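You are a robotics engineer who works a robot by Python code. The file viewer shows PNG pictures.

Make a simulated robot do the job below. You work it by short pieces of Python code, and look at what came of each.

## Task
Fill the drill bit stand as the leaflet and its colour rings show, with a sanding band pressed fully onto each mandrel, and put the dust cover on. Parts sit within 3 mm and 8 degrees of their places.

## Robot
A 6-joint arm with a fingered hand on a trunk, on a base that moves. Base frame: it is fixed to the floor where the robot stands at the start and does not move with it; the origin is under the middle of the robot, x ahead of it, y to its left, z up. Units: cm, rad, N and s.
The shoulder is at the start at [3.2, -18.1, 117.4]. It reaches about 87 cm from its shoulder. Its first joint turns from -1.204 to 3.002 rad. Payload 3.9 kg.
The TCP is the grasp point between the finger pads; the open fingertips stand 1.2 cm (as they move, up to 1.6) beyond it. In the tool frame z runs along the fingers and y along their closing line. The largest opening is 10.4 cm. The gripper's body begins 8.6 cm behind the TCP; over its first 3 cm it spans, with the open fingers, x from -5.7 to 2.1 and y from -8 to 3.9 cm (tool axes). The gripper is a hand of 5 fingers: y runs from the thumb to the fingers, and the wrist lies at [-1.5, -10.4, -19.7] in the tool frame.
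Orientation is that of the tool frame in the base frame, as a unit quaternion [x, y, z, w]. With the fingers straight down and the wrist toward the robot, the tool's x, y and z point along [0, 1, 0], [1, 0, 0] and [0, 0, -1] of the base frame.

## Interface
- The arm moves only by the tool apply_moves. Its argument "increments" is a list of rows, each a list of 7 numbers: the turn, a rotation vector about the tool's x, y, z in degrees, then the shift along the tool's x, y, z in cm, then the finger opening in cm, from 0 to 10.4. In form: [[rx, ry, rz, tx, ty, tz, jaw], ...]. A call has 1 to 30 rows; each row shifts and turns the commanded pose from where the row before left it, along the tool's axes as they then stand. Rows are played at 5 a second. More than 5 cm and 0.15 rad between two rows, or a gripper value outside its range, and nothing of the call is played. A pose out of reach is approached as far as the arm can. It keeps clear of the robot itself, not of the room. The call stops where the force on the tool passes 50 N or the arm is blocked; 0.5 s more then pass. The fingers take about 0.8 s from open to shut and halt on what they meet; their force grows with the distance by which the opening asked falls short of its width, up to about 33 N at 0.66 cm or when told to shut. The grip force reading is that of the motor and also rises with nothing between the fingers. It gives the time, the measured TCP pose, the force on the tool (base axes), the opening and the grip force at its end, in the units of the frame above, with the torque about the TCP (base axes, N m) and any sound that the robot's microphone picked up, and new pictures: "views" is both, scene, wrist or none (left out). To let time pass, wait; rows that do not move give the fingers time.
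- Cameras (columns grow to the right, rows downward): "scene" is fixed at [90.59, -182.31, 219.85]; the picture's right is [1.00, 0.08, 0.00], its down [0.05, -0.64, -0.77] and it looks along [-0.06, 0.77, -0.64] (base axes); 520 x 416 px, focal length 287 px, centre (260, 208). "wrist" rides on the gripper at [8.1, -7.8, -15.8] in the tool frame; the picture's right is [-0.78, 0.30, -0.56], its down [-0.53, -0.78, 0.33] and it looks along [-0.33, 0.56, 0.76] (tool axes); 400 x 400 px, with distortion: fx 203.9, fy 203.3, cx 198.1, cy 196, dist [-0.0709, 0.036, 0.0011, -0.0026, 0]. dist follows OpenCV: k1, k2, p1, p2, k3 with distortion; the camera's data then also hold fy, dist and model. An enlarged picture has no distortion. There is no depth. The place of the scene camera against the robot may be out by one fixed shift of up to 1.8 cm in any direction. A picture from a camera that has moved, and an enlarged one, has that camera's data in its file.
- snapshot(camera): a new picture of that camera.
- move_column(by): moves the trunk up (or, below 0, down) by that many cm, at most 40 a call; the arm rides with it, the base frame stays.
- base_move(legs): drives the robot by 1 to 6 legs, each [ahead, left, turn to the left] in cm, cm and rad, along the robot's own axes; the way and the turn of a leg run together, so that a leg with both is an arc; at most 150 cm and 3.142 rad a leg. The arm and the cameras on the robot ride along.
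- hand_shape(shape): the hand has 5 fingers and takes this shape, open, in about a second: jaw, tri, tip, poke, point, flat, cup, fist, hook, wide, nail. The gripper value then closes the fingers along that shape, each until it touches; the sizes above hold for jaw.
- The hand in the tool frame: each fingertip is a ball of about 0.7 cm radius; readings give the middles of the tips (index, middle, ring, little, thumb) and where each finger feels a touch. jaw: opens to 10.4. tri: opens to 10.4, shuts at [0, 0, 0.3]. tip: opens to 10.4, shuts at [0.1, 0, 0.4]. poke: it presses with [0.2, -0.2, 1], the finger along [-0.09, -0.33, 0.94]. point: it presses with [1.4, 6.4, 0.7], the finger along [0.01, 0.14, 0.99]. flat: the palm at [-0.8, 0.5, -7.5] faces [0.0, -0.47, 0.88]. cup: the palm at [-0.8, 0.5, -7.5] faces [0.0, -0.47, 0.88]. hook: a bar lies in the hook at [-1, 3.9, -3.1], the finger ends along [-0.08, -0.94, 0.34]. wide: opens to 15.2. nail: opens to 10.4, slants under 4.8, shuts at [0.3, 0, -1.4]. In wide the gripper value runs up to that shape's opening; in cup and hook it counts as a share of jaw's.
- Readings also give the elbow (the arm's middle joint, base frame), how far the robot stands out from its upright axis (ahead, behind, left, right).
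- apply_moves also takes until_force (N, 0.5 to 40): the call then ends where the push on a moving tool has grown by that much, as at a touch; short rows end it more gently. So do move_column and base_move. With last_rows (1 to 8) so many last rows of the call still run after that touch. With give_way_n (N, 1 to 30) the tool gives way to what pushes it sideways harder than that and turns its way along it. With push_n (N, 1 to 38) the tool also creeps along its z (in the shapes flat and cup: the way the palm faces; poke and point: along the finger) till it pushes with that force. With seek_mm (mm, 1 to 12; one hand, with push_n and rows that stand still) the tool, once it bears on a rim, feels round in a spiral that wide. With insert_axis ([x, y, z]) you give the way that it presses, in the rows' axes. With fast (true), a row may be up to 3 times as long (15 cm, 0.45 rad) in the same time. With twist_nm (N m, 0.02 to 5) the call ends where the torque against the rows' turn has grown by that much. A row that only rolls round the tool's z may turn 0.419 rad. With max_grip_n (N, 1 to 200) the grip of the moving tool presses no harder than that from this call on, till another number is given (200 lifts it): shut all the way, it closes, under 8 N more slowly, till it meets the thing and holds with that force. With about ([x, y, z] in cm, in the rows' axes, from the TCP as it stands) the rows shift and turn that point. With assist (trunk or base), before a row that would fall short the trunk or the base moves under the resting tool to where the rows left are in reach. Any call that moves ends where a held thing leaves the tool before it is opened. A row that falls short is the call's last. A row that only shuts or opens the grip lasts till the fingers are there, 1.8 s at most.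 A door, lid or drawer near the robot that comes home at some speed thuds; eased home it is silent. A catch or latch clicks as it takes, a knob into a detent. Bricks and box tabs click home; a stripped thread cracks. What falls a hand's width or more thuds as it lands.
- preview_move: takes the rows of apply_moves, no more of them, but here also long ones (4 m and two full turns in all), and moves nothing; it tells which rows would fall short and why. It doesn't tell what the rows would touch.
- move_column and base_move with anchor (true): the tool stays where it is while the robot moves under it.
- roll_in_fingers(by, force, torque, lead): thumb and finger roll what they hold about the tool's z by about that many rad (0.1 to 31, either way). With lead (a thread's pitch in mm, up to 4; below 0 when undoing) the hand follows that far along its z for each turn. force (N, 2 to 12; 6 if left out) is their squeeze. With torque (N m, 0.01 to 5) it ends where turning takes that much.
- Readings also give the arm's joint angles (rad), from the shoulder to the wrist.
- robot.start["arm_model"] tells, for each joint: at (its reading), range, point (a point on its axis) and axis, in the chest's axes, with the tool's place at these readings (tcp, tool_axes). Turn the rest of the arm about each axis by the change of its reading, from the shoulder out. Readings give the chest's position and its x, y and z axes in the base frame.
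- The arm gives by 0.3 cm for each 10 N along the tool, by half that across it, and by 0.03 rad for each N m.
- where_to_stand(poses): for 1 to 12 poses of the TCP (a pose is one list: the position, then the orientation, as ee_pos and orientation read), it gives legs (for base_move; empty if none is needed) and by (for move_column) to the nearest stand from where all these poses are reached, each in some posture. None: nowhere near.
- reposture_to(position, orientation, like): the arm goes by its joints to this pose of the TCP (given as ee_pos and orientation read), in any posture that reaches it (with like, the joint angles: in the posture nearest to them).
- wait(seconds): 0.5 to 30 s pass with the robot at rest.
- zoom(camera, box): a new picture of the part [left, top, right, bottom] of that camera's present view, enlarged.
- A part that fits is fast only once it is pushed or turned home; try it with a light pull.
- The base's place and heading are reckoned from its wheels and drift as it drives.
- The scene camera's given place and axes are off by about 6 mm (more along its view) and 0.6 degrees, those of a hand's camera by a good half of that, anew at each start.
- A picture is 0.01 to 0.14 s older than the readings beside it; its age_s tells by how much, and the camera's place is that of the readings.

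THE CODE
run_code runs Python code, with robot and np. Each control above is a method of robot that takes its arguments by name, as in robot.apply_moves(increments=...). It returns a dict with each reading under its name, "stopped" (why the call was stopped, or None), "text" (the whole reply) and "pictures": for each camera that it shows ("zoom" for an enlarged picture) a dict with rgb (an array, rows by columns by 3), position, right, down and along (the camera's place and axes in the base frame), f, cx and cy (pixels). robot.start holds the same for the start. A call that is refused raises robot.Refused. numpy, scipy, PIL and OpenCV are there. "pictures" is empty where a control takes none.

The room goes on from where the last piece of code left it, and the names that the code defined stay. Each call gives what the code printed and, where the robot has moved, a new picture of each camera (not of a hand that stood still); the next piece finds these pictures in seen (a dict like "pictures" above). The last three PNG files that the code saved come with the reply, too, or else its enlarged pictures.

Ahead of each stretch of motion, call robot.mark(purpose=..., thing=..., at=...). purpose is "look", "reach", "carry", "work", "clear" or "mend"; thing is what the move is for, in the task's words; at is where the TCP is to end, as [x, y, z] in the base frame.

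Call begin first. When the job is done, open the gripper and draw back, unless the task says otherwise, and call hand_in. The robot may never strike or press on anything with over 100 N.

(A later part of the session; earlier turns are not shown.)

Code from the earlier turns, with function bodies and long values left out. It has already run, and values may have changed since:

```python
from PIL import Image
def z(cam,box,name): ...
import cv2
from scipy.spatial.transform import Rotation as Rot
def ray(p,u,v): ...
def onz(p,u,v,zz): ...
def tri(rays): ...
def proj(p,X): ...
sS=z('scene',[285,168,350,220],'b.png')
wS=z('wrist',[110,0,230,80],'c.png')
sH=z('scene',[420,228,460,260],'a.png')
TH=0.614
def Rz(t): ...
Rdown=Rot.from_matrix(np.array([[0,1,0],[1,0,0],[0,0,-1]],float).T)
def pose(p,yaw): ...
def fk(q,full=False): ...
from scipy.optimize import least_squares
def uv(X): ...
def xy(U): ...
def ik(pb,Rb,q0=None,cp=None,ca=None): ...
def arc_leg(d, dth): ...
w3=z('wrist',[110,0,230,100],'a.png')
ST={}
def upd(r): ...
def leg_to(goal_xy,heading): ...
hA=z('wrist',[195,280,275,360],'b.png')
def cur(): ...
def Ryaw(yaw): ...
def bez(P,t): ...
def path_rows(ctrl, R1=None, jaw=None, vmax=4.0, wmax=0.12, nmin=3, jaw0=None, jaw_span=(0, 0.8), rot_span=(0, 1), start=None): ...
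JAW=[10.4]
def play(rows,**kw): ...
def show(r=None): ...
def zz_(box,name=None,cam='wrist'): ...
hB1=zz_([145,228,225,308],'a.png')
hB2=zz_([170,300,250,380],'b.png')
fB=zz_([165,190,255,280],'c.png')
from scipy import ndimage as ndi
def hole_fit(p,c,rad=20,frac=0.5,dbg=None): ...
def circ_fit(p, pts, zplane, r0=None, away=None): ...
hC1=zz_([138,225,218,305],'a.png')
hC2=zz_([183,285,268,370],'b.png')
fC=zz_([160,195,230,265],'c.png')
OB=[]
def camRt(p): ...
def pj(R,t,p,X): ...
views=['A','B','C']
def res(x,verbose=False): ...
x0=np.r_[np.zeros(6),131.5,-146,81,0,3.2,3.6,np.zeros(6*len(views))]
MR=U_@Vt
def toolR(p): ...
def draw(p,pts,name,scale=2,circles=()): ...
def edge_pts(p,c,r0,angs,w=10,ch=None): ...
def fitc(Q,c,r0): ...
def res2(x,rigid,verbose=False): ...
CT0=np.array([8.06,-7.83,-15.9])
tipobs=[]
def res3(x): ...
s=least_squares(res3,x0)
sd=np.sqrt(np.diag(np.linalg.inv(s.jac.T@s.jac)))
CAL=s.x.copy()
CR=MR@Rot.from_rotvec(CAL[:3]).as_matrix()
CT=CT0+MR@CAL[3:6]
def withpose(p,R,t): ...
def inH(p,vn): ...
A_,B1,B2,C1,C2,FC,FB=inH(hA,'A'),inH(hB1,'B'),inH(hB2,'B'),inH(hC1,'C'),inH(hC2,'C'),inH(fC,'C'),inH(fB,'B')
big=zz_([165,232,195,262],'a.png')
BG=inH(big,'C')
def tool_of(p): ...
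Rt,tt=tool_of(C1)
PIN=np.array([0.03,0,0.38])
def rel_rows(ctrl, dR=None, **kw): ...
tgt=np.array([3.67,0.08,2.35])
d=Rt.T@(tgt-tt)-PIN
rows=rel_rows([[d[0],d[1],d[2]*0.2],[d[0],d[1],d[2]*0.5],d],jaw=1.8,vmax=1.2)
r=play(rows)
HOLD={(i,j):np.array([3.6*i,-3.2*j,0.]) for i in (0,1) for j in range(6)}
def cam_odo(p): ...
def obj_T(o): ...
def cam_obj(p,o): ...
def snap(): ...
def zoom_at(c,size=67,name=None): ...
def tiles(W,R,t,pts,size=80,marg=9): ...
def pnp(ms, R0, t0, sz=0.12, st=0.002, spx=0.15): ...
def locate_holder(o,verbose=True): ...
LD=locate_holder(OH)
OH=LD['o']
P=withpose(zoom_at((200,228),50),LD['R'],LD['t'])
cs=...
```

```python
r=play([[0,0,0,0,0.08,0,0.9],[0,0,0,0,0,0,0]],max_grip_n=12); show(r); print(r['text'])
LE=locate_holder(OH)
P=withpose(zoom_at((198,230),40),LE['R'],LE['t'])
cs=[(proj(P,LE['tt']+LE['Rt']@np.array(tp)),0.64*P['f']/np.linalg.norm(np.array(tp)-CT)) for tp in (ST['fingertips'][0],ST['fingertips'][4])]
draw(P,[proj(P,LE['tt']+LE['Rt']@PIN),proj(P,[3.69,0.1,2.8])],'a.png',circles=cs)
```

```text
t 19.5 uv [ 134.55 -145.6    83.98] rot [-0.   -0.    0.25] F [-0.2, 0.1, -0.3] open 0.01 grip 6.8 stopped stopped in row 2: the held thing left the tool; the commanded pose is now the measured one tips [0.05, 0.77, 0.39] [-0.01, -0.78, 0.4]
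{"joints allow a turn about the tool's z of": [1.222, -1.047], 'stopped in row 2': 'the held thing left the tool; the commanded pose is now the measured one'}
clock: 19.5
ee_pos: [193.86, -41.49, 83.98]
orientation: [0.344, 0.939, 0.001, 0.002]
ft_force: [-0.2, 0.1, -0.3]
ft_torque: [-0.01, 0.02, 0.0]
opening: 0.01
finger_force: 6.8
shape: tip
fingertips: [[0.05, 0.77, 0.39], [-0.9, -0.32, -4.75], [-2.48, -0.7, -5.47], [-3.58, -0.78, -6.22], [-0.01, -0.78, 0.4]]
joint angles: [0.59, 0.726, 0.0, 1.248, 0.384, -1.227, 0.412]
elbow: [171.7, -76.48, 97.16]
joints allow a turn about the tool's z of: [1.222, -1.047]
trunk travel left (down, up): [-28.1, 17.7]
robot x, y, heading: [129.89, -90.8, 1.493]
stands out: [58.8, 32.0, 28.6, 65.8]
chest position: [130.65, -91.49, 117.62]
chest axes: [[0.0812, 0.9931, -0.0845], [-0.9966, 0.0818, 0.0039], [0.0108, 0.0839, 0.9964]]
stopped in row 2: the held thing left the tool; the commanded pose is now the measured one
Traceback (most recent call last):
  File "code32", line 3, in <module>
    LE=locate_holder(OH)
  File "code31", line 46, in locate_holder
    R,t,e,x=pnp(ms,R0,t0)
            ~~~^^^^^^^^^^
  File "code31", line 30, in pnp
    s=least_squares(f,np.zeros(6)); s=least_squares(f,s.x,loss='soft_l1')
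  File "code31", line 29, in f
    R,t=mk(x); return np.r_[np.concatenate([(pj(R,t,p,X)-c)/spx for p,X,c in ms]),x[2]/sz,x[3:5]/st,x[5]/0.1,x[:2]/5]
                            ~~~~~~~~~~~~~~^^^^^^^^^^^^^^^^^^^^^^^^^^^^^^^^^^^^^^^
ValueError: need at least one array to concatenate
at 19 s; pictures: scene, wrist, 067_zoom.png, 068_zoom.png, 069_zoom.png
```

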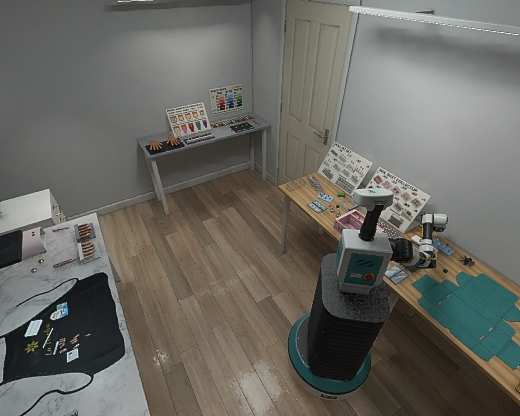

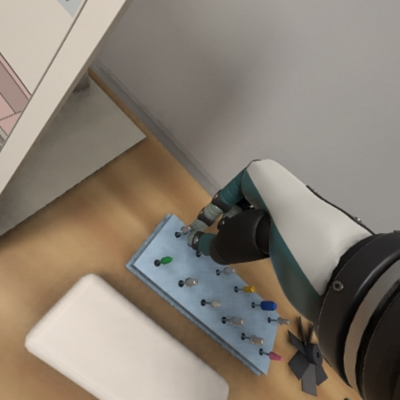

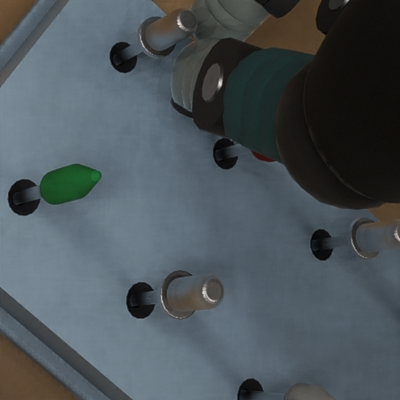

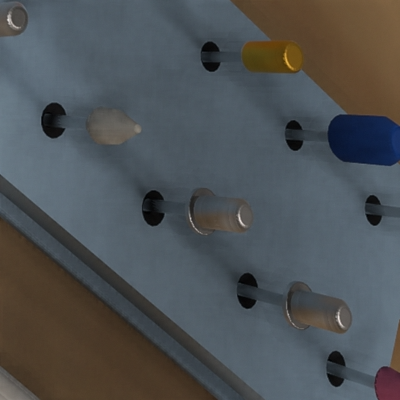

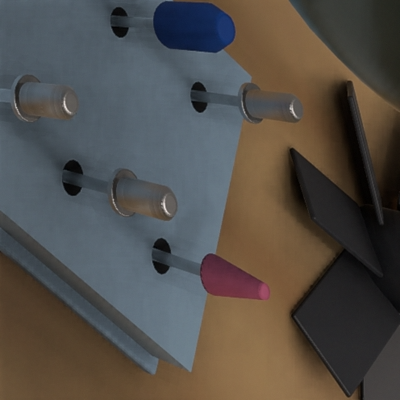

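```python
def find_holder(o,rng=1.5,step=0.1,yaws=(0,)):
    # coarse search: dark spots at the predicted holes, lighter rings round them
    W=snap(); g=W['rgb'].astype(np.float32).mean(2)
    dog=np.log(cv2.GaussianBlur(g,(0,0),3.5)+5)-np.log(cv2.GaussianBlur(g,(0,0),1.0)+5)
    im=W['rgb'].astype(np.float32); blue=cv2.GaussianBlur(((im[...,2]>im[...,0]+10)&(g>50)).astype(np.float32),(0,0),3)
    sc=dog*blue
    R,t=cam_odo(W); best=[]
    Xs=np.array(list(HOLD.values())); cen=Xs.mean(0)
    K=np.array([[W['f'],0,W['cx']],[0,W['fy'],W['cy']],[0,0,1]])
    dd=np.array([(a_,b_,0) for a_ in np.arange(-rng,rng+1e-6,step) for b_ in np.arange(-rng,rng+1e-6,step)])
    for dy in yaws:
        Ro=Rz(o[3]+dy).as_matrix(); o0=o[:3]+Rz(o[3]).apply(cen)-Ro@cen
        Pw=((Xs@Ro.T+o0)[None]+dd[:,None]).reshape(-1,3)
        px=cv2.projectPoints((Pw-t)@R,np.zeros(3),np.zeros(3),K,np.array(W['dist'],float))[0][:,0]
        v=ndi.map_coordinates(sc,[px[:,1],px[:,0]],order=1,cval=0).reshape(len(dd),-1).sum(1)
        i=np.argmax(v); best.append((v[i],np.r_[o0+dd[i],o[3]+dy]))
    return max(best,key=lambda x:x[0])
sc_,o2=find_holder(OH,yaws=np.arange(-0.06,0.061,0.02)); print(sc_,o2,OH)
LE=locate_holder(o2); print(uv(LE['o'][:3]),LE['o'][3]-TH,'was',uv(OH[:3]),OH[3]-TH)
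fE=P=withpose(zoom_at((198,230),40),LE['R'],LE['t'])
cs=[(proj(P,LE['tt']+LE['Rt']@np.array(tp)),0.64*P['f']/np.linalg.norm(np.array(tp)-CT)) for tp in (ST['fingertips'][0],ST['fingertips'][4])]
draw(P,[proj(P,LE['tt']+LE['Rt']@PIN),proj(P,[3.6,0,2.8])],'a.png',circles=cs)
a=z('scene',[415,215,465,265],'b.png')
```

```text
5.9669166 [190.25 -43.19  81.26   0.62] [190.86 -43.67  81.26   0.6 ]
holder 10 holes, max px 0.13 dz,tilt [-0.0029, -0.0003, -0.0009] tool [ 3.87 -0.8   2.72] [-0.0002, -0.0025, 0.2407]
[ 130.7  -144.87   81.26] 0.010682033359204146 was [ 130.84 -145.66   81.26] -0.00963364022065516
at 19 s; pictures: a.png, b.png
```

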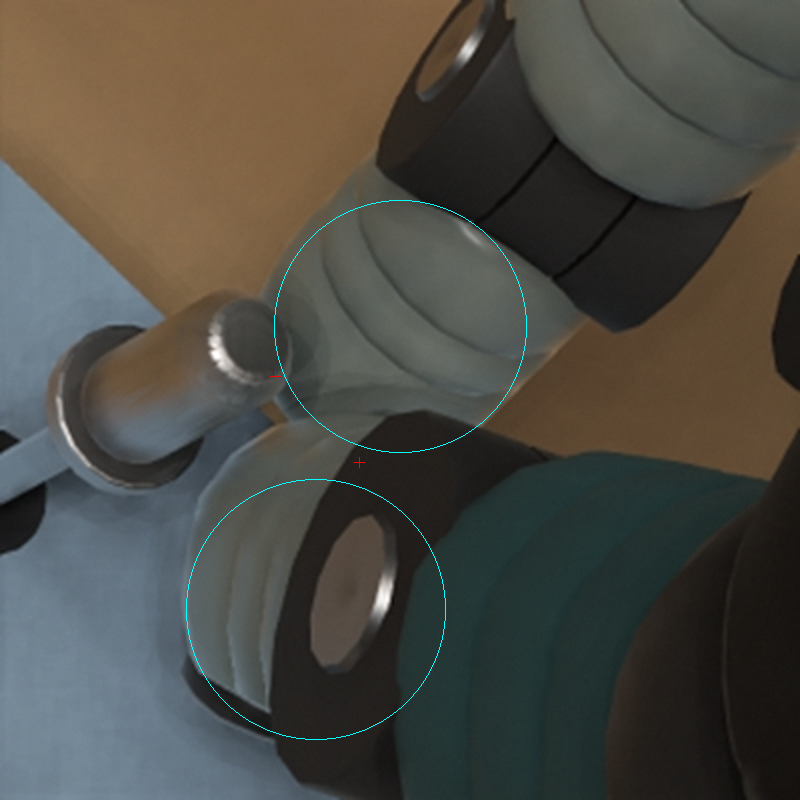

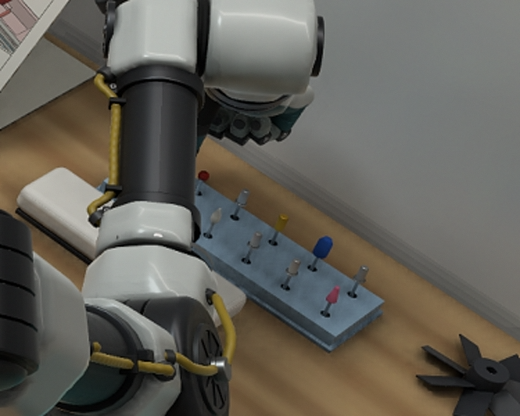

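```python
OH=LE['o']
top=onz(fE,252/2-0.5,342/2-0.5,2.8); print(top)
tgt=np.array([3.6,0,0])*0.12+top*0.88; tgt[2]=2.35
d=LE['Rt'].T@(tgt-LE['tt'])-PIN; print(d)
robot.mark(purpose='mend',thing='first mandrel: grip it anew',at=list(map(float,cur()[0]+cur()[1].apply(d))))
JAW[0]=0
rows=[[0,0,0,0,0,0,1.6]]+rel_rows([d],jaw=1.6,jaw0=1.6,nmin=2)
r=play(rows); show(r)
LF=locate_holder(OH); print('pinch point',LF['tt']+LF['Rt']@PIN)
def fing(Lx,name='a.png',size=40,extra=()):
    P=withpose(zoom_at((197,230),size),Lx['R'],Lx['t'])
    cs=[(proj(P,Lx['tt']+Lx['Rt']@np.array(tp)),0.64*P['f']/np.linalg.norm(np.array(tp)-CT)) for tp in (ST['fingertips'][0],ST['fingertips'][4])]
    draw(P,[proj(P,Lx['tt']+Lx['Rt']@PIN)]+[proj(P,e) for e in extra],name,circles=cs); return P
fF=fing(LF,extra=[top])
```

```text
[3.65 0.19 2.8 ]
[ 0.97  0.01 -0.01]
t 21.1 uv [ 134.53 -144.77   84.09] rot [-0.   -0.    0.25] F [0.3, 0.1, -0.8] open 1.48 grip 0.2 stopped None tips [0.09, 1.5, 0.46] [-0.08, -1.58, 0.32]
{"joints allow a turn about the tool's z of": [1.222, -1.047]}
holder 10 holes, max px 0.11 dz,tilt [-0.0116, 0.0026, -0.0005] tool [3.7  0.12 2.82] [0.0001, -0.002, 0.2409]
pinch point [3.69 0.15 2.44]
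at 21 s; pictures: scene, wrist, a.png
```

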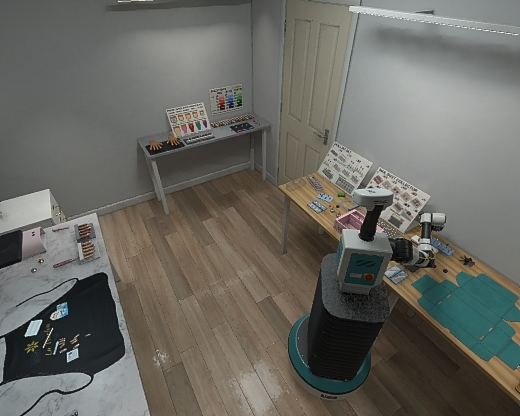

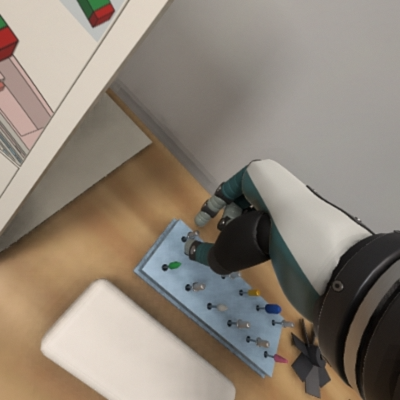

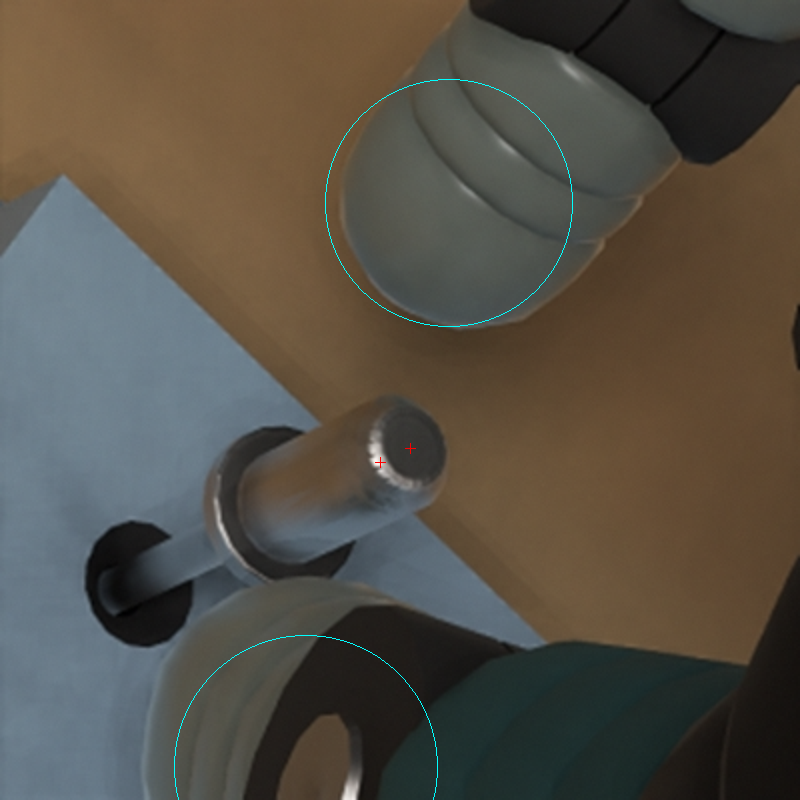

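```python
r=play([[0,0,0,0,0,0.08,0.9],[0,0,0,0,0,0,0.4],[0,0,0,0,0,0,0.4]],max_grip_n=5); show(r); print(r['text'])
LG=locate_holder(OH); print('pinch point',LG['tt']+LG['Rt']@PIN, uv(LG['o'][:3]),uv(OH[:3]))
fG=fing(LG,extra=[top])
```

```text
t 22.7 uv [ 134.46 -144.83   83.88] rot [-0.   -0.    0.25] F [0.6, -0.4, 0.7] open 0.93 grip 5.3 stopped None tips [0.11, 0.94, 0.28] [0.03, -0.79, 0.15]
{'mean force': [-0.1, -0.24, 0.26], 'touch': [[0.22, 0.34, 0.39], None, None, None, [0.17, -0.25, 0.33]], "joints allow a turn about the tool's z of": [1.222, -1.047]}
clock: 22.7
ee_pos: [193.34, -40.91, 83.88]
orientation: [0.344, 0.939, 0.001, 0.002]
ft_force: [0.6, -0.4, 0.7]
mean force: [-0.1, -0.24, 0.26]
ft_torque: [0.02, 0.02, -0.04]
opening: 0.93
finger_force: 5.3
shape: tip
fingertips: [[0.11, 0.94, 0.28], [-0.8, -0.29, -5.61], [-2.51, -0.65, -6.17], [-3.62, -0.67, -6.8], [0.03, -0.79, 0.15]]
touch: [[0.22, 0.34, 0.39], -, -, -, [0.17, -0.25, 0.33]]
joint angles: [0.606, 0.703, 0.0, 1.243, 0.36, -1.236, 0.412]
elbow: [171.3, -75.79, 96.71]
joints allow a turn about the tool's z of: [1.222, -1.047]
trunk travel left (down, up): [-28.1, 17.7]
robot x, y, heading: [129.89, -90.8, 1.493]
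stands out: [59.3, 32.0, 28.6, 65.1]
chest position: [130.64, -91.49, 117.62]
chest axes: [[0.0812, 0.9931, -0.0845], [-0.9966, 0.0818, 0.0039], [0.0108, 0.0839, 0.9964]]
holder 10 holes, max px 0.15 dz,tilt [0.028, 0.0003, 0.0011] tool [3.56 0.05 2.7 ] [-0.0004, -0.0025, 0.2482]
pinch point [3.56 0.08 2.32] [ 130.83 -144.89   81.26] [ 130.7  -144.87   81.26]
at 23 s; pictures: scene, wrist, a.png
```

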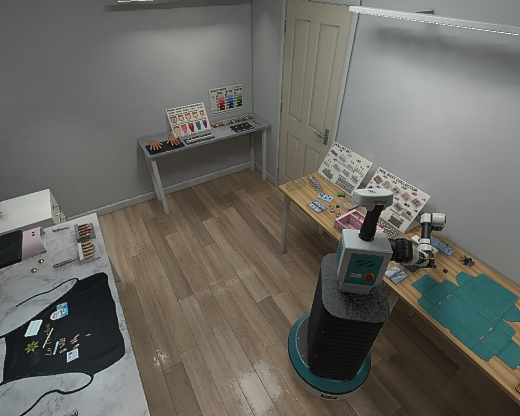

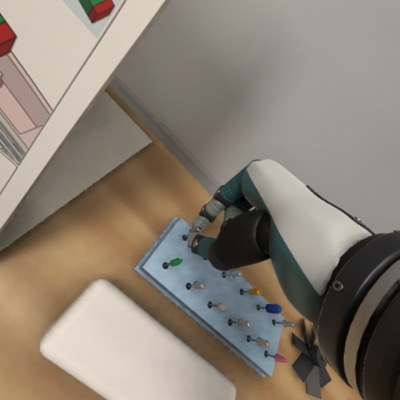

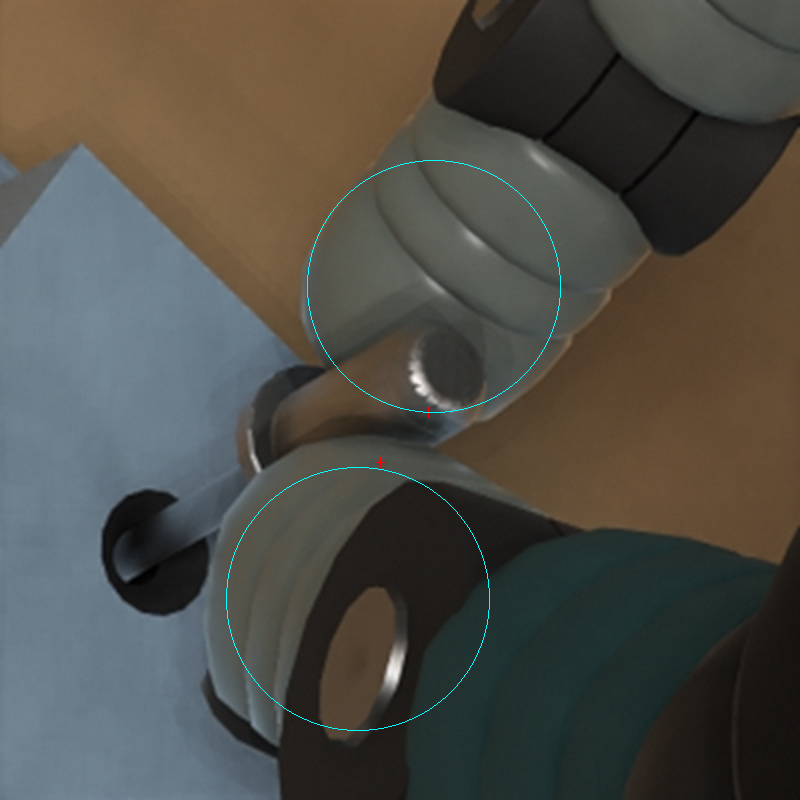

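```python
tp=onz(fG,447/2-0.5,367/2-0.5,2.8); print(tp,LG['Rt'].T@(tp-LG['tt']))
r=upd(robot.wait(seconds=2)); show(r)
LH=locate_holder(LG['o']); print('pinch point',LH['tt']+LH['Rt']@PIN)
fH=fing(LH,extra=[tp])
```

```text
[3.91 0.24 2.8 ] [ 0.1   0.39 -0.1 ]
t 24.7 uv [ 134.45 -144.84   83.89] rot [-0.   -0.    0.25] F [0.1, -0.8, -0.4] open 0.91 grip 5.0 stopped None tips [0.25, 0.92, 0.32] [0.03, -0.79, 0.15]
{'mean force': [0.13, -0.59, 0.1], 'touch': [[0.22, 0.26, 0.2], None, None, None, [0.19, -0.35, 0.31]]}
holder 11 holes, max px 0.24 dz,tilt [0.0201, 0.0002, 0.001] tool [3.56 0.04 2.7 ] [-0.0005, -0.0024, 0.2481]
pinch point [3.55 0.07 2.32]
at 25 s; pictures: scene, wrist, a.png
```

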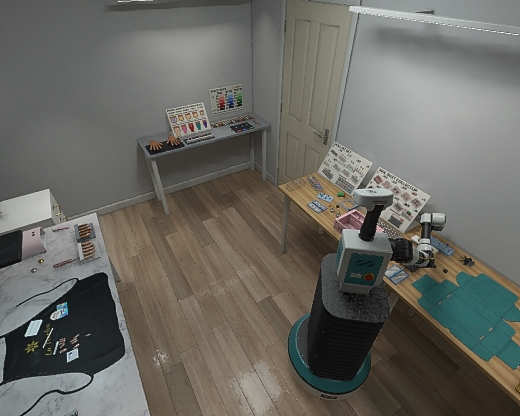

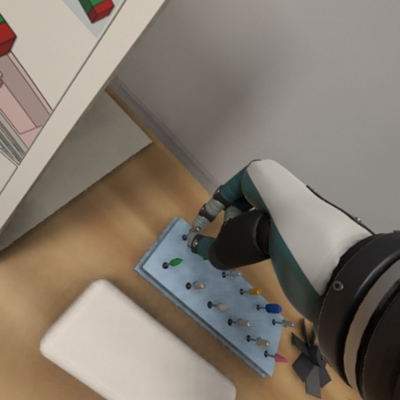

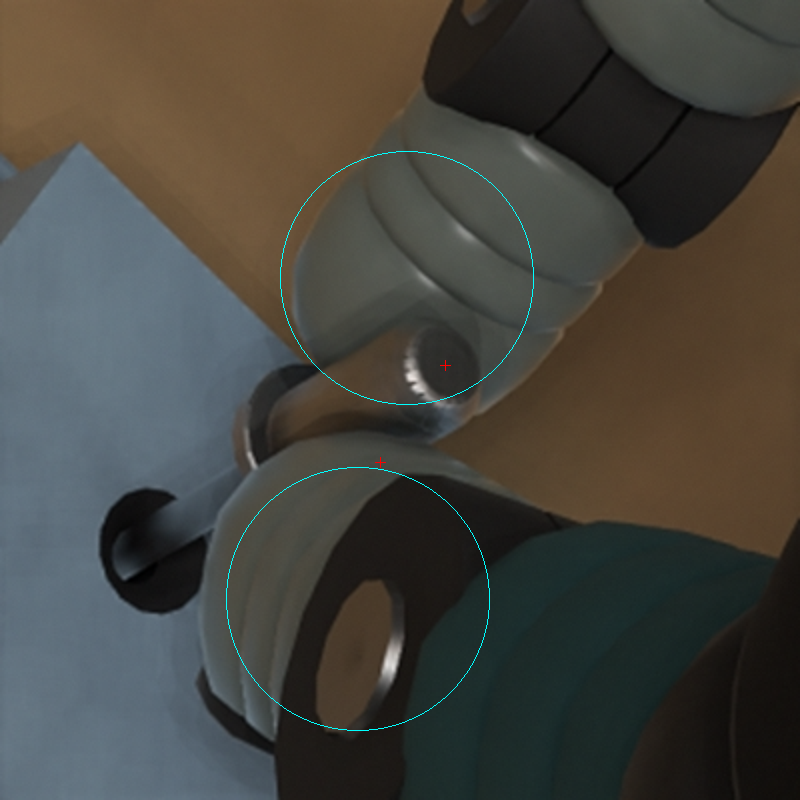

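```python
CT=CT+0.55*CT/np.linalg.norm(CT); print(CT)
OH=LH['o'].copy(); OH[2]-=0.44
LH=locate_holder(OH); OH=LH['o']
ax=LH['Rt'].T@np.array([0.05,0.04,1]); 
robot.mark(purpose='carry',thing='first mandrel',at=list(map(float,cur()[0]+[0,0,3.2])))
rows=rel_rows([ax*3.2],jaw=0.4,vmax=0.9); print(np.array(rows))
r=play(rows); show(r)
LI=locate_holder(OH); print(uv(LI['o'][:3]),uv(OH[:3]))
fI=fing(LI,size=60)
```

```text
[  8.75  -8.43 -16.44]
holder 11 holes, max px 0.42 dz,tilt [-0.8418, 0.0005, 0.0017] tool [ 3.83 -0.13  2.27] [-0.0, -0.0018, 0.2483]
[[ 0.    0.    0.    0.01  0.03 -0.44  0.4 ]
 [ 0.    0.    0.    0.02  0.04 -0.74  0.4 ]
 [ 0.    0.    0.    0.02  0.05 -0.84  0.4 ]
 [ 0.    0.    0.    0.02  0.04 -0.74  0.4 ]
 [ 0.    0.    0.    0.01  0.03 -0.44  0.4 ]]
t 26.1 uv [ 134.53 -144.73   87.01] rot [-0.   -0.    0.25] F [-0.8, -0.1, 0.8] open 0.65 grip 4.8 stopped None tips [0.06, 0.78, 0.35] [0.16, -0.89, 0.21]
{'touch': [[0.21, 0.34, 0.33], None, None, None, [0.3, -0.15, 0.31]], "joints allow a turn about the tool's z of": [1.222, -1.047]}
holder 12 holes, max px 0.1 dz,tilt [-0.7758, 0.0009, -0.0007] tool [ 3.93 -0.    5.4 ] [-0.0003, -0.0028, 0.2481]
[ 130.61 -144.71   80.82] [ 130.55 -144.73   80.82]
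at 26 s; pictures: scene, wrist, a.png
```

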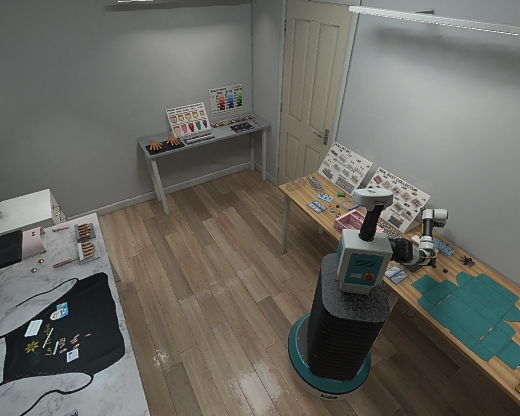

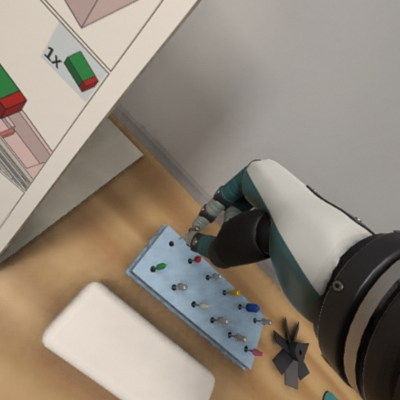

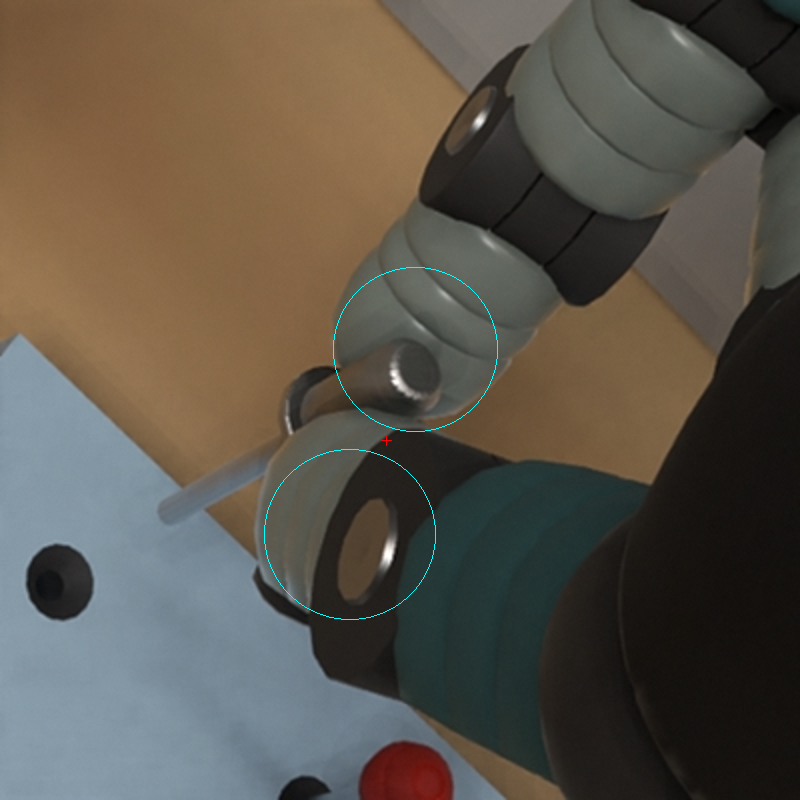

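```python
OH[2]=81.62
LI=locate_holder(OH); OH=LI['o']
def tooled(p): return withpose(p,CR,CT)
T1=tooled(zoom_at((186,230),50,'a.png'))
Image.fromarray(T1['rgb']).resize((800,800),Image.BICUBIC).save('a.png')
FI=tooled(fI)
topT=onz(FI,415/2-.5,372/2-.5,-0.53); print('top',topT)
for L_ in (3.6,3.8,4.0,4.2,4.4):
    o_,d_=ray(FI,166/2-.5,515/2-.5); b_=d_@(o_-topT); t_=-b_+np.sqrt(b_*b_-((o_-topT)@(o_-topT)-L_*L_)); X=o_+t_*d_
    print(L_,X,np.degrees((X-topT)/L_))
print('lean before',np.degrees(LH['Rt'].T@np.array([-0.31,-0.24,-3.6])/3.62))
# standing mandrel: flange height
Pm=withpose(zoom_at(proj(withpose(LI['W'],LI['R'],LI['t']),[0,-3.2,1.4]),34),LI['R'],LI['t'])
draw(Pm,[proj(Pm,[0.04*h/2.8,-3.2+0.1*h/2.8,h]) for h in (0,1,1.5,2,2.8)],'b.png')
```

```text
holder 12 holes, max px 0.12 dz,tilt [0.0225, 0.0003, -0.0006] tool [3.93 0.   5.4 ] [-0.0009, -0.0026, 0.2479]
top [ 0.46  0.13 -0.53]
3.6 [ 0.37 -0.28  3.04] [-1.5  -6.6  56.89]
3.8 [ 0.28 -0.19  3.25] [-2.77 -4.95 57.01]
4.0 [ 0.19 -0.11  3.45] [-3.87 -3.49 57.06]
4.2 [ 0.11 -0.03  3.65] [-4.85 -2.2  57.05]
4.4 [0.02 0.06 3.85] [-5.73 -1.03 57.  ]
lean before [-2.46 -5.79 56.97]
at 26 s; pictures: a.png, b.png
```

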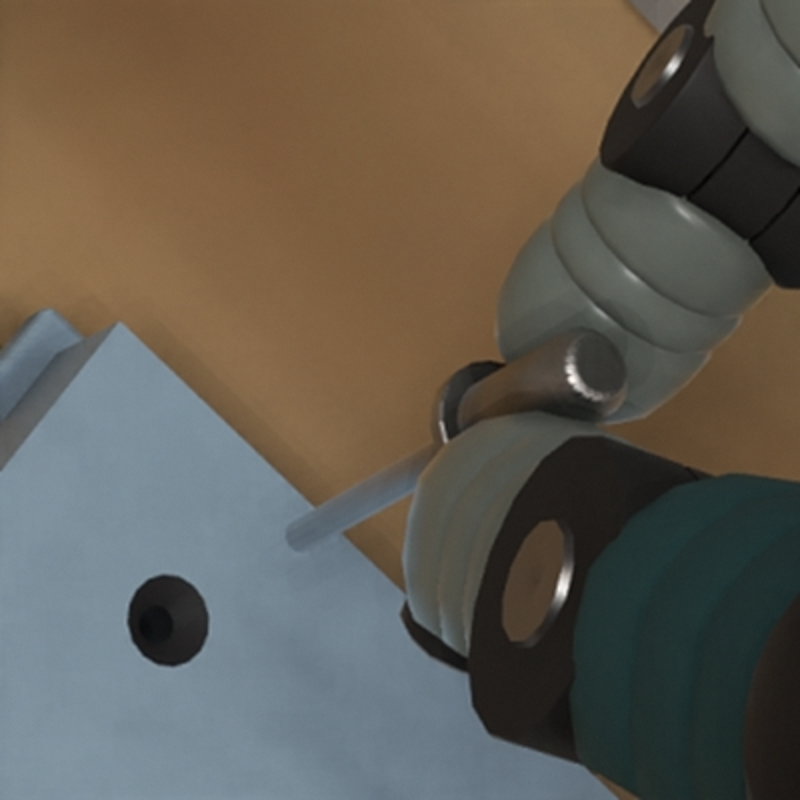

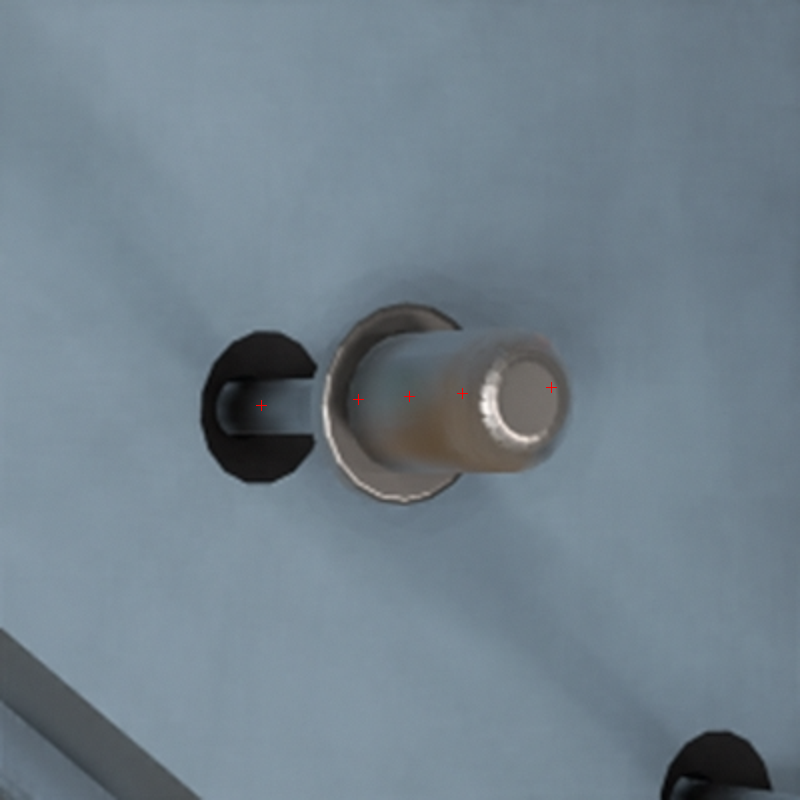

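```python
r=upd(robot.wait(seconds=3)); show(r)
T2=tooled(zoom_at((186,230),50))
def shift(p1,p2,c,h=25):
    g1=p1['rgb'].mean(2).astype(np.float32); g2=p2['rgb'].mean(2).astype(np.float32)
    t=g1[c[1]-h:c[1]+h,c[0]-h:c[0]+h]; m=cv2.matchTemplate(g2[c[1]-h-15:c[1]+h+15,c[0]-h-15:c[0]+h+15],t,cv2.TM_CCOEFF_NORMED)
    m=cv2.resize(m,None,fx=10,fy=10,interpolation=cv2.INTER_CUBIC); i=np.unravel_index(np.argmax(m),m.shape); return (np.array(i[::-1])+0.5)/10-0.5-15
print(shift(T1,T2,(296,184),16),shift(T1,T2,(152,264),14),shift(T1,T2,(270,290)),shift(T1,T2,(310,120)))
Image.fromarray(T2['rgb']).resize((800,800),Image.BICUBIC).save('a.png')
```

```text
t 29.1 uv [ 134.52 -144.72   86.98] rot [-0.   -0.    0.25] F [0.1, -0.1, 0.7] open 0.6 grip 5.1 stopped None tips [0.08, 0.83, 0.3] [-0.06, -0.69, 0.24]
{'mean force': [0.13, -0.03, -0.06], 'touch': [[0.22, 0.38, 0.3], None, None, None, [0.17, -0.26, 0.36]]}
[-1.55  2.65] [-4.65 -7.05] [ 4.65 -5.25] [ 0.25 -2.45]
at 29 s; pictures: scene, wrist, a.png
```

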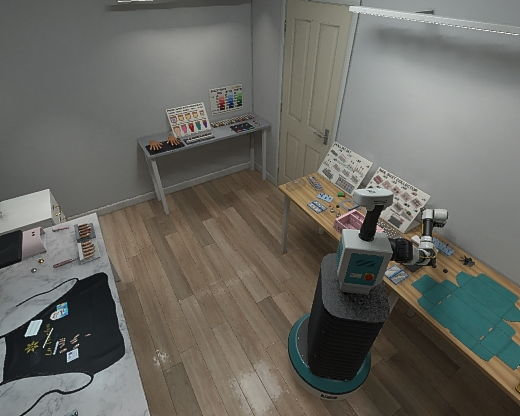

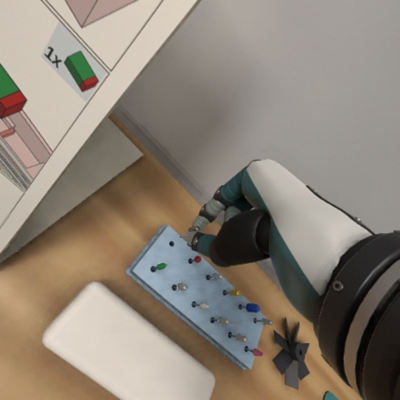

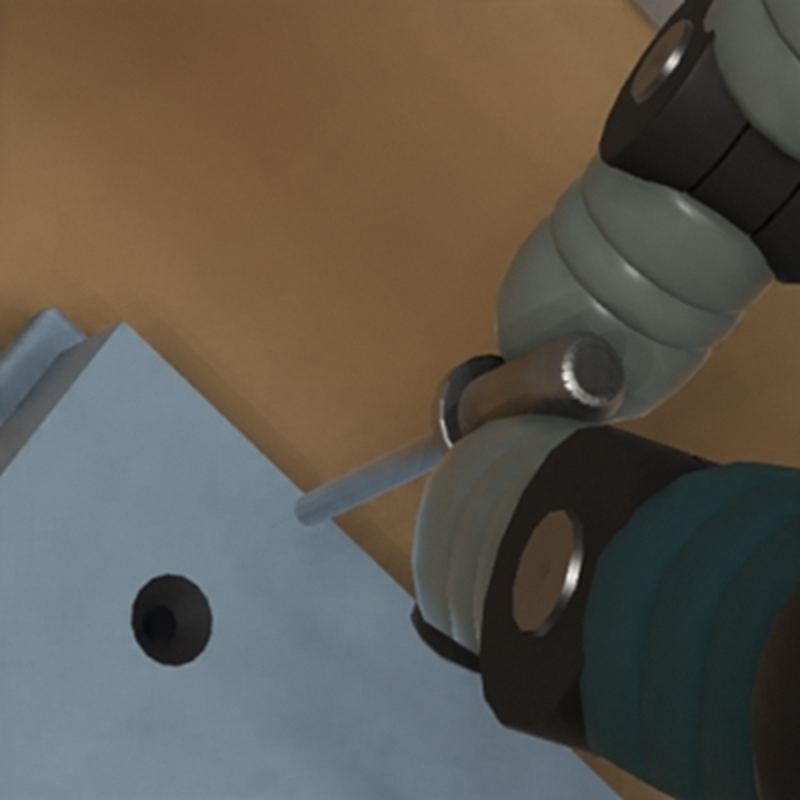

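```python
r=upd(robot.wait(seconds=4)); show(r)
T3=tooled(zoom_at((186,230),50))
print(shift(T2,T3,(296,186),16),shift(T2,T3,(156,254),10),shift(T2,T3,(274,286)),shift(T2,T3,(310,120)))
Image.fromarray(T3['rgb']).resize((800,800),Image.BICUBIC).save('a.png')
```

```text
t 33.1 uv [ 134.52 -144.72   86.98] rot [-0.   -0.    0.25] F [-0.7, -0.4, -1.2] open 0.6 grip 5.0 stopped None tips [0.08, 0.83, 0.3] [-0.06, -0.69, 0.24]
{'mean force': [0.01, -0.04, -0.09], 'touch': [[0.13, 0.45, 0.22], None, None, None, [0.28, -0.14, 0.22]]}
[ 0.25 -0.55] [-0.15 -0.15] [ 0.05 -0.55] [-0.25 -0.55]
at 33 s; pictures: scene, wrist, a.png
```

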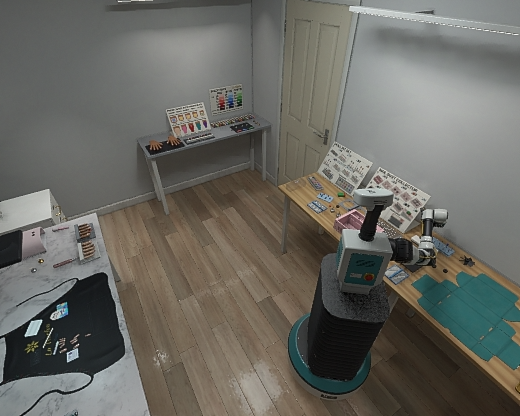

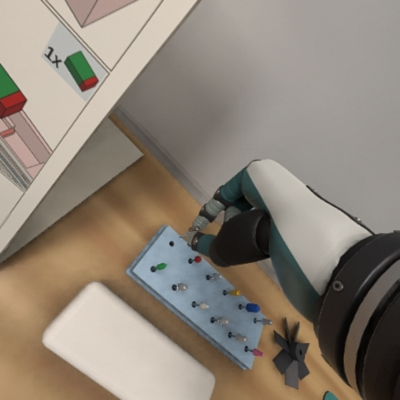

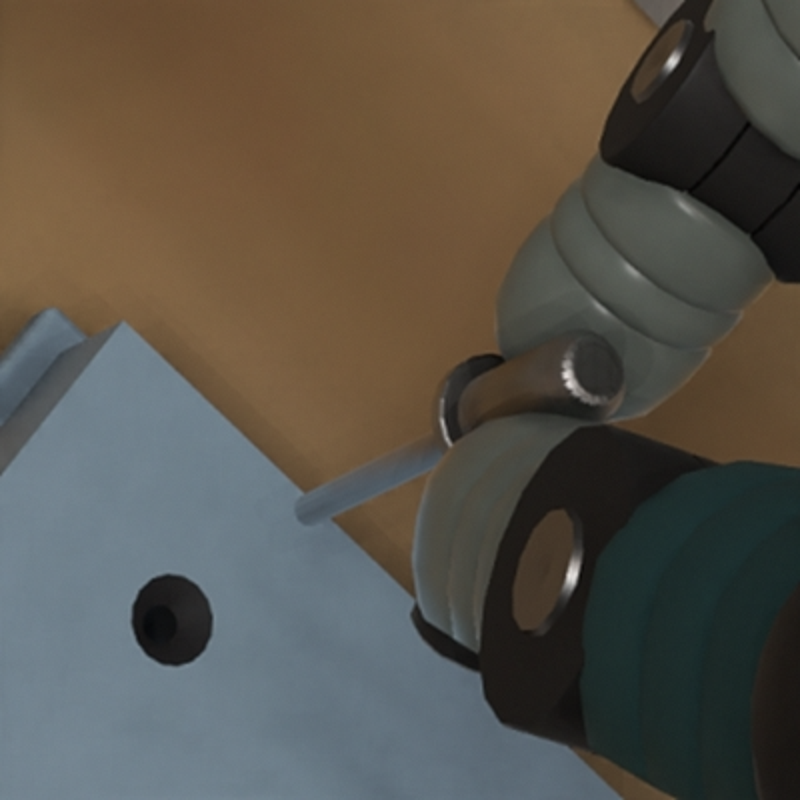

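```python
def calp(p):
    R,t=camRt(p); Rt=R@MR.T; return withpose(p,Rt@CR,t+Rt@(CT-CT0))
for n,p1,p2 in [('orange',(219,142),(207,191)),('filter c',(257,239),(214,284)),('card',(191,116),(183,163))]:
    x,e=tri([ray(calp(wS),*p1),ray(calp(w3),*p2)]); print(n,uv(x),e)
for zt in (79,80):
    print('card corner scene',uv(onz(sS,361,276,zt)),'holder',uv(onz(sH,79,129,zt+2.2)),'stand white',uv(onz(sS,205,78,zt+2.5)),'purple',uv(onz(sS,284,142,zt+2.5)))
def scan(psi,rel,z_,yw):
    pb=Rz(-psi).apply([rel[0],rel[1],0])+[0,0,z_]
    q,e,pts=ik(pb,(Rz(yw-psi)*Rdown).as_matrix(),q0=np.array([0.6,0.7,0,1.25,0.4,-1.25,0.4]))
    return f"q2 {q[1]:.2f} q4 {q[3]:.2f} q6 {q[5]:.2f} e{e:.1f} el{Rz(psi).apply(pts[3]).round(0)}"
for psi in (0.65,0.8,0.9):
    for dv in (0,5,10,15):
        print(psi,dv,'| far',scan(psi,(84,dv),84.3,0.25),'| carry',scan(psi,(73,dv),93,0.25),'| set',scan(psi,(73,dv),85,0.25))
```

```text
orange [101.1  -84.49  79.78] [0.003, 0.003]
filter c [ 86.88 -86.69  79.71] [0.034, 0.034]
card [103.82 -81.4   79.4 ] [0.027, 0.027]
card corner scene [106.41 -77.73  79.  ] holder [ 134.11 -141.72   81.2 ] stand white [112.51 -45.12  81.5 ] purple [112.09 -58.76  81.5 ]
card corner scene [105.44 -78.61  80.  ] holder [ 132.92 -142.14   82.2 ] stand white [111.47 -46.25  82.5 ] purple [111.06 -59.79  82.5 ]
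0.65 0 | far q2 0.42 q4 0.62 q6 -1.02 e0.0 el[ 43.  -7. 104.] | carry q2 0.50 q4 1.56 q6 -1.59 e0.0 el[ 39. -13.  96.] | set q2 0.47 q4 1.49 q6 -1.40 e0.0 el[ 36. -14.  93.]
0.65 5 | far q2 0.33 q4 0.38 q6 -0.91 e0.0 el[ 44.  -3. 107.] | carry q2 0.35 q4 1.47 q6 -1.59 e0.0 el[38. -8. 96.] | set q2 0.33 q4 1.40 q6 -1.40 e0.0 el[36. -9. 93.]
0.65 10 | far q2 0.25 q4 0.18 q6 -0.79 e0.9 el[ 43.  -0. 110.] | carry q2 0.22 q4 1.36 q6 -1.55 e0.0 el[38. -3. 97.] | set q2 0.21 q4 1.28 q6 -1.36 e0.0 el[36. -4. 94.]
0.65 15 | far q2 0.18 q4 0.17 q6 -0.77 e2.3 el[ 42.   2. 110.] | carry q2 0.12 q4 1.22 q6 -1.49 e0.0 el[37.  1. 99.] | set q2 0.11 q4 1.14 q6 -1.31 e0.0 el[36. -0. 96.]
0.8 0 | far q2 0.64 q4 0.90 q6 -1.12 e0.0 el[ 44.  -9. 100.] | carry q2 0.88 q4 1.72 q6 -1.51 e0.0 el[ 41. -21.  99.] | set q2 0.79 q4 1.63 q6 -1.33 e0.0 el[ 38. -20.  96.]
0.8 5 | far q2 0.53 q4 0.79 q6 -1.09 e0.0 el[ 44.  -5. 101.] | carry q2 0.65 q4 1.63 q6 -1.60 e0.0 el[ 41. -13.  96.] | set q2 0.60 q4 1.55 q6 -1.40 e0.0 el[ 38. -14.  94.]
0.8 10 | far q2 0.44 q4 0.61 q6 -1.02 e0.0 el[ 44.  -1. 104.] | carry q2 0.48 q4 1.53 q6 -1.61 e0.0 el[40. -7. 96.] | set q2 0.45 q4 1.45 q6 -1.41 e0.0 el[38. -8. 93.]
0.8 15 | far q2 0.35 q4 0.18 q6 -0.81 e0.3 el[ 44.   3. 110.] | carry q2 0.34 q4 1.40 q6 -1.57 e0.0 el[40. -1. 97.] | set q2 0.32 q4 1.32 q6 -1.39 e0.0 el[37. -3. 94.]
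0.9 0 | far q2 0.81 q4 1.04 q6 -1.13 e0.0 el[ 44. -12. 100.] | carry q2 1.44 q4 1.80 q6 -1.11 e0.7 el[ 43. -27. 113.] | set q2 1.14 q4 1.73 q6 -1.12 e0.0 el[ 41. -26. 103.]
0.9 5 | far q2 0.69 q4 0.95 q6 -1.13 e0.0 el[ 44.  -7. 100.] | carry q2 0.95 q4 1.74 q6 -1.50 e0.0 el[ 43. -19. 100.] | set q2 0.84 q4 1.65 q6 -1.33 e0.0 el[ 40. -18.  96.]
0.9 10 | far q2 0.58 q4 0.81 q6 -1.10 e0.0 el[ 44.  -2. 101.] | carry q2 0.70 q4 1.63 q6 -1.60 e0.0 el[ 42. -10.  97.] | set q2 0.64 q4 1.55 q6 -1.41 e0.0 el[ 40. -11.  94.]
0.9 15 | far q2 0.48 q4 0.59 q6 -1.01 e0.0 el[ 44.   2. 104.] | carry q2 0.52 q4 1.51 q6 -1.61 e0.0 el[41. -4. 96.] | set q2 0.49 q4 1.43 q6 -1.42 e0.0 el[39. -5. 94.]
at 33 s; pictures: none, as the robot has not moved
```

```python
def base_for(tcp_goal,heading):
    x,y,h=ST['robot x, y, heading']; p,_=cur()
    rel=Rz(-h).apply(p-np.array([x,y,0]))
    return tcp_goal-Rz(heading).apply(rel)
robot.mark(purpose='carry',thing='first mandrel to the stand',at=list(map(float,xy([110.5,-61,85]))))
p,R=cur(); U=uv(p)
rows=path_rows([xy([U[0],U[1],93]),xy([129,-144,96])],jaw=0.4,vmax=3.5)
print(robot.preview_move(increments=rows)['text'].split('\n')[0])
r=play(rows); show(r); print(uv(np.array(ST['elbow'])))
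g=base_for(xy([107,-57,96]),TH+0.82); print(uv(g)); lg=leg_to(g,TH+0.82); print(lg)
r=upd(robot.base_move(legs=[lg])); show(r); print(uv(np.r_[ST['robot x, y, heading'][:2],0]),ST['robot x, y, heading'][2]-TH)
```

```text
every row is in reach
t 34.6 uv [ 129.15 -143.73   96.03] rot [-0.   -0.    0.25] F [0.2, 0.1, 0.1] open 0.41 grip 2.9 stopped None tips [0.11, 0.89, 0.41] [0.02, -0.82, 0.24]
{'touch': [[0.19, 0.42, 0.25], None, None, None, [0.16, -0.03, 0.42]], "joints allow a turn about the tool's z of": [1.396, -1.571]}
[  97.52 -162.76   99.33]
[ 31.52 -57.87  -0.03]
[53.73222941002736, 76.99342015568818, -0.05900000000000016]
t 37.3 uv [ 126.53 -134.29   96.13] rot [-0.   -0.    0.25] F [0.6, -0.6, -0.4] open 0.46 grip 0.0 stopped stopped in leg 1: the held thing left the tool; the commanded pose is now the measured one tips [0.11, 0.89, 0.41] [-0.06, -0.94, 0.32]
{'heard': 'thud', 'stopped in leg 1': 'the held thing left the tool; the commanded pose is now the measured one'}
[  51.61 -139.41    0.  ] 0.8730000000000001
at 37 s; pictures: scene, wrist
```

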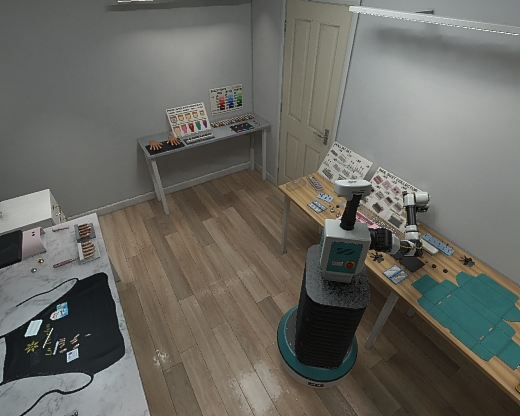

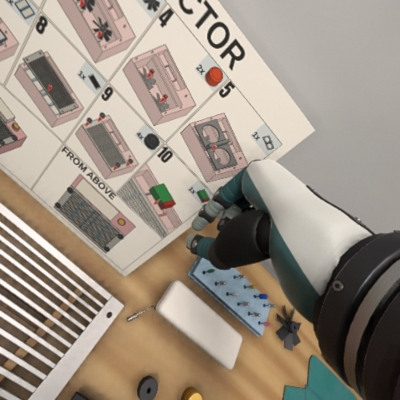

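```python
m1=zoom_at((137,314),45,'a.png')
m2=zz_([95,240,255,400],'b.png')
sc_,o2=find_holder(OH,yaws=np.arange(-0.06,0.061,0.02)); LJ=locate_holder(o2); OH=LJ['o']; print(uv(OH[:3]),OH[3]-TH)
a=z('scene',[385,215,445,265],'c.png')
```

```text
holder 10 holes, max px 0.1 dz,tilt [-0.0557, 0.0003, 0.0003] tool [-3.99 10.61 14.47] [-0.0004, -0.0023, 0.2449]
[ 130.59 -144.88   81.62] 0.0022463948339160877
at 37 s; pictures: a.png, b.png, c.png
```

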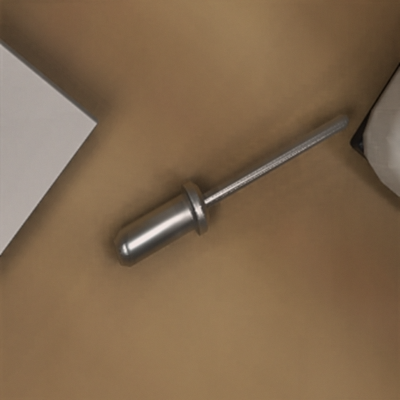

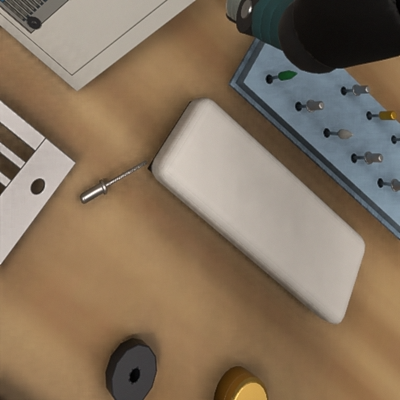

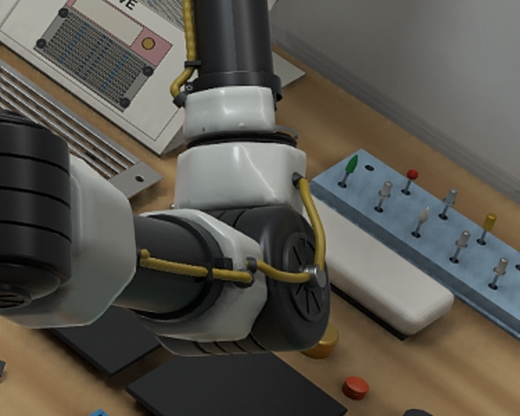

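```python
def odo(p,Lx):
    # picture posed by the object fit, in bench coordinates (u,v,z)
    Ro,to=obj_T(Lx['o']); B=Rz(-TH).as_matrix(); return withpose(p,B@Ro@Lx['R'],B@(Ro@Lx['t']+to))
M1=odo(m1,LJ); M2=odo(m2,LJ)
SH=z('scene',[420,228,460,260],'c.png')
for zt in (79.0,79.4,79.8):
    top=onz(M1,118,253,zt+0.4); tip=onz(M1,346,120,zt+0.12); fl=onz(M1,195,208,zt+0.39)
    print(zt,top,fl,tip,np.linalg.norm(top-tip),'flange dia',np.linalg.norm(onz(M1,186,183,zt+.39)-onz(M1,204,234,zt+.39)),'drum',np.linalg.norm(onz(M1,150,211,zt+.4)-onz(M1,166,244,zt+.4)),'top-fl',np.linalg.norm(top-fl))
print('grille corner',onz(M1,97,123,79.6),'pad',onz(M2,152,167,79.4),onz(M2,205,100,81),'leaflet',onz(M2,77,90,79.4),'black foot',onz(M2,135,375,80),'gold',onz(M2,240,395,80.5))
hb=zoom_at((190,272),40,'a.png'); HBs=withpose(hb,LJ['R'],LJ['t'])
draw(HBs,[proj(HBs,[-1.6,1.6,h]) for h in (0,-1,-2)],'a.png')
c_=withpose(hC3,*camRt(C1)) if 'hC3' in dir() else None
draw(C1,[],'b.png')
```

```text
79.0 [ 118.17 -138.95   79.4 ] [ 119.33 -139.64   79.39] [ 121.85 -141.23   79.12] 4.343585655734277 flange dia 0.8842188170667725 drum 0.6071522682840497 top-fl 1.3490258123459484
79.4 [ 118.15 -138.82   79.8 ] [ 119.29 -139.5    79.79] [ 121.79 -141.07   79.52] 4.29252510152885 flange dia 0.8735396874162625 drum 0.5998171879031605 top-fl 1.3327607268134247
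79.8 [ 118.12 -138.68   80.2 ] [ 119.25 -139.36   80.19] [ 121.72 -140.91   79.92] 4.241467315870559 flange dia 0.8628605577657527 drum 0.5924821075222714 top-fl 1.3164956532009822
grille corner [ 119.38 -137.28   79.6 ] pad [ 121.79 -141.63   79.4 ] [ 126.61 -141.68   81.  ] leaflet [ 122.41 -134.68   79.4 ] black foot [ 113.49 -146.93   80.  ] gold [ 115.44 -153.45   80.5 ]
at 37 s; pictures: c.png, a.png, b.png
```

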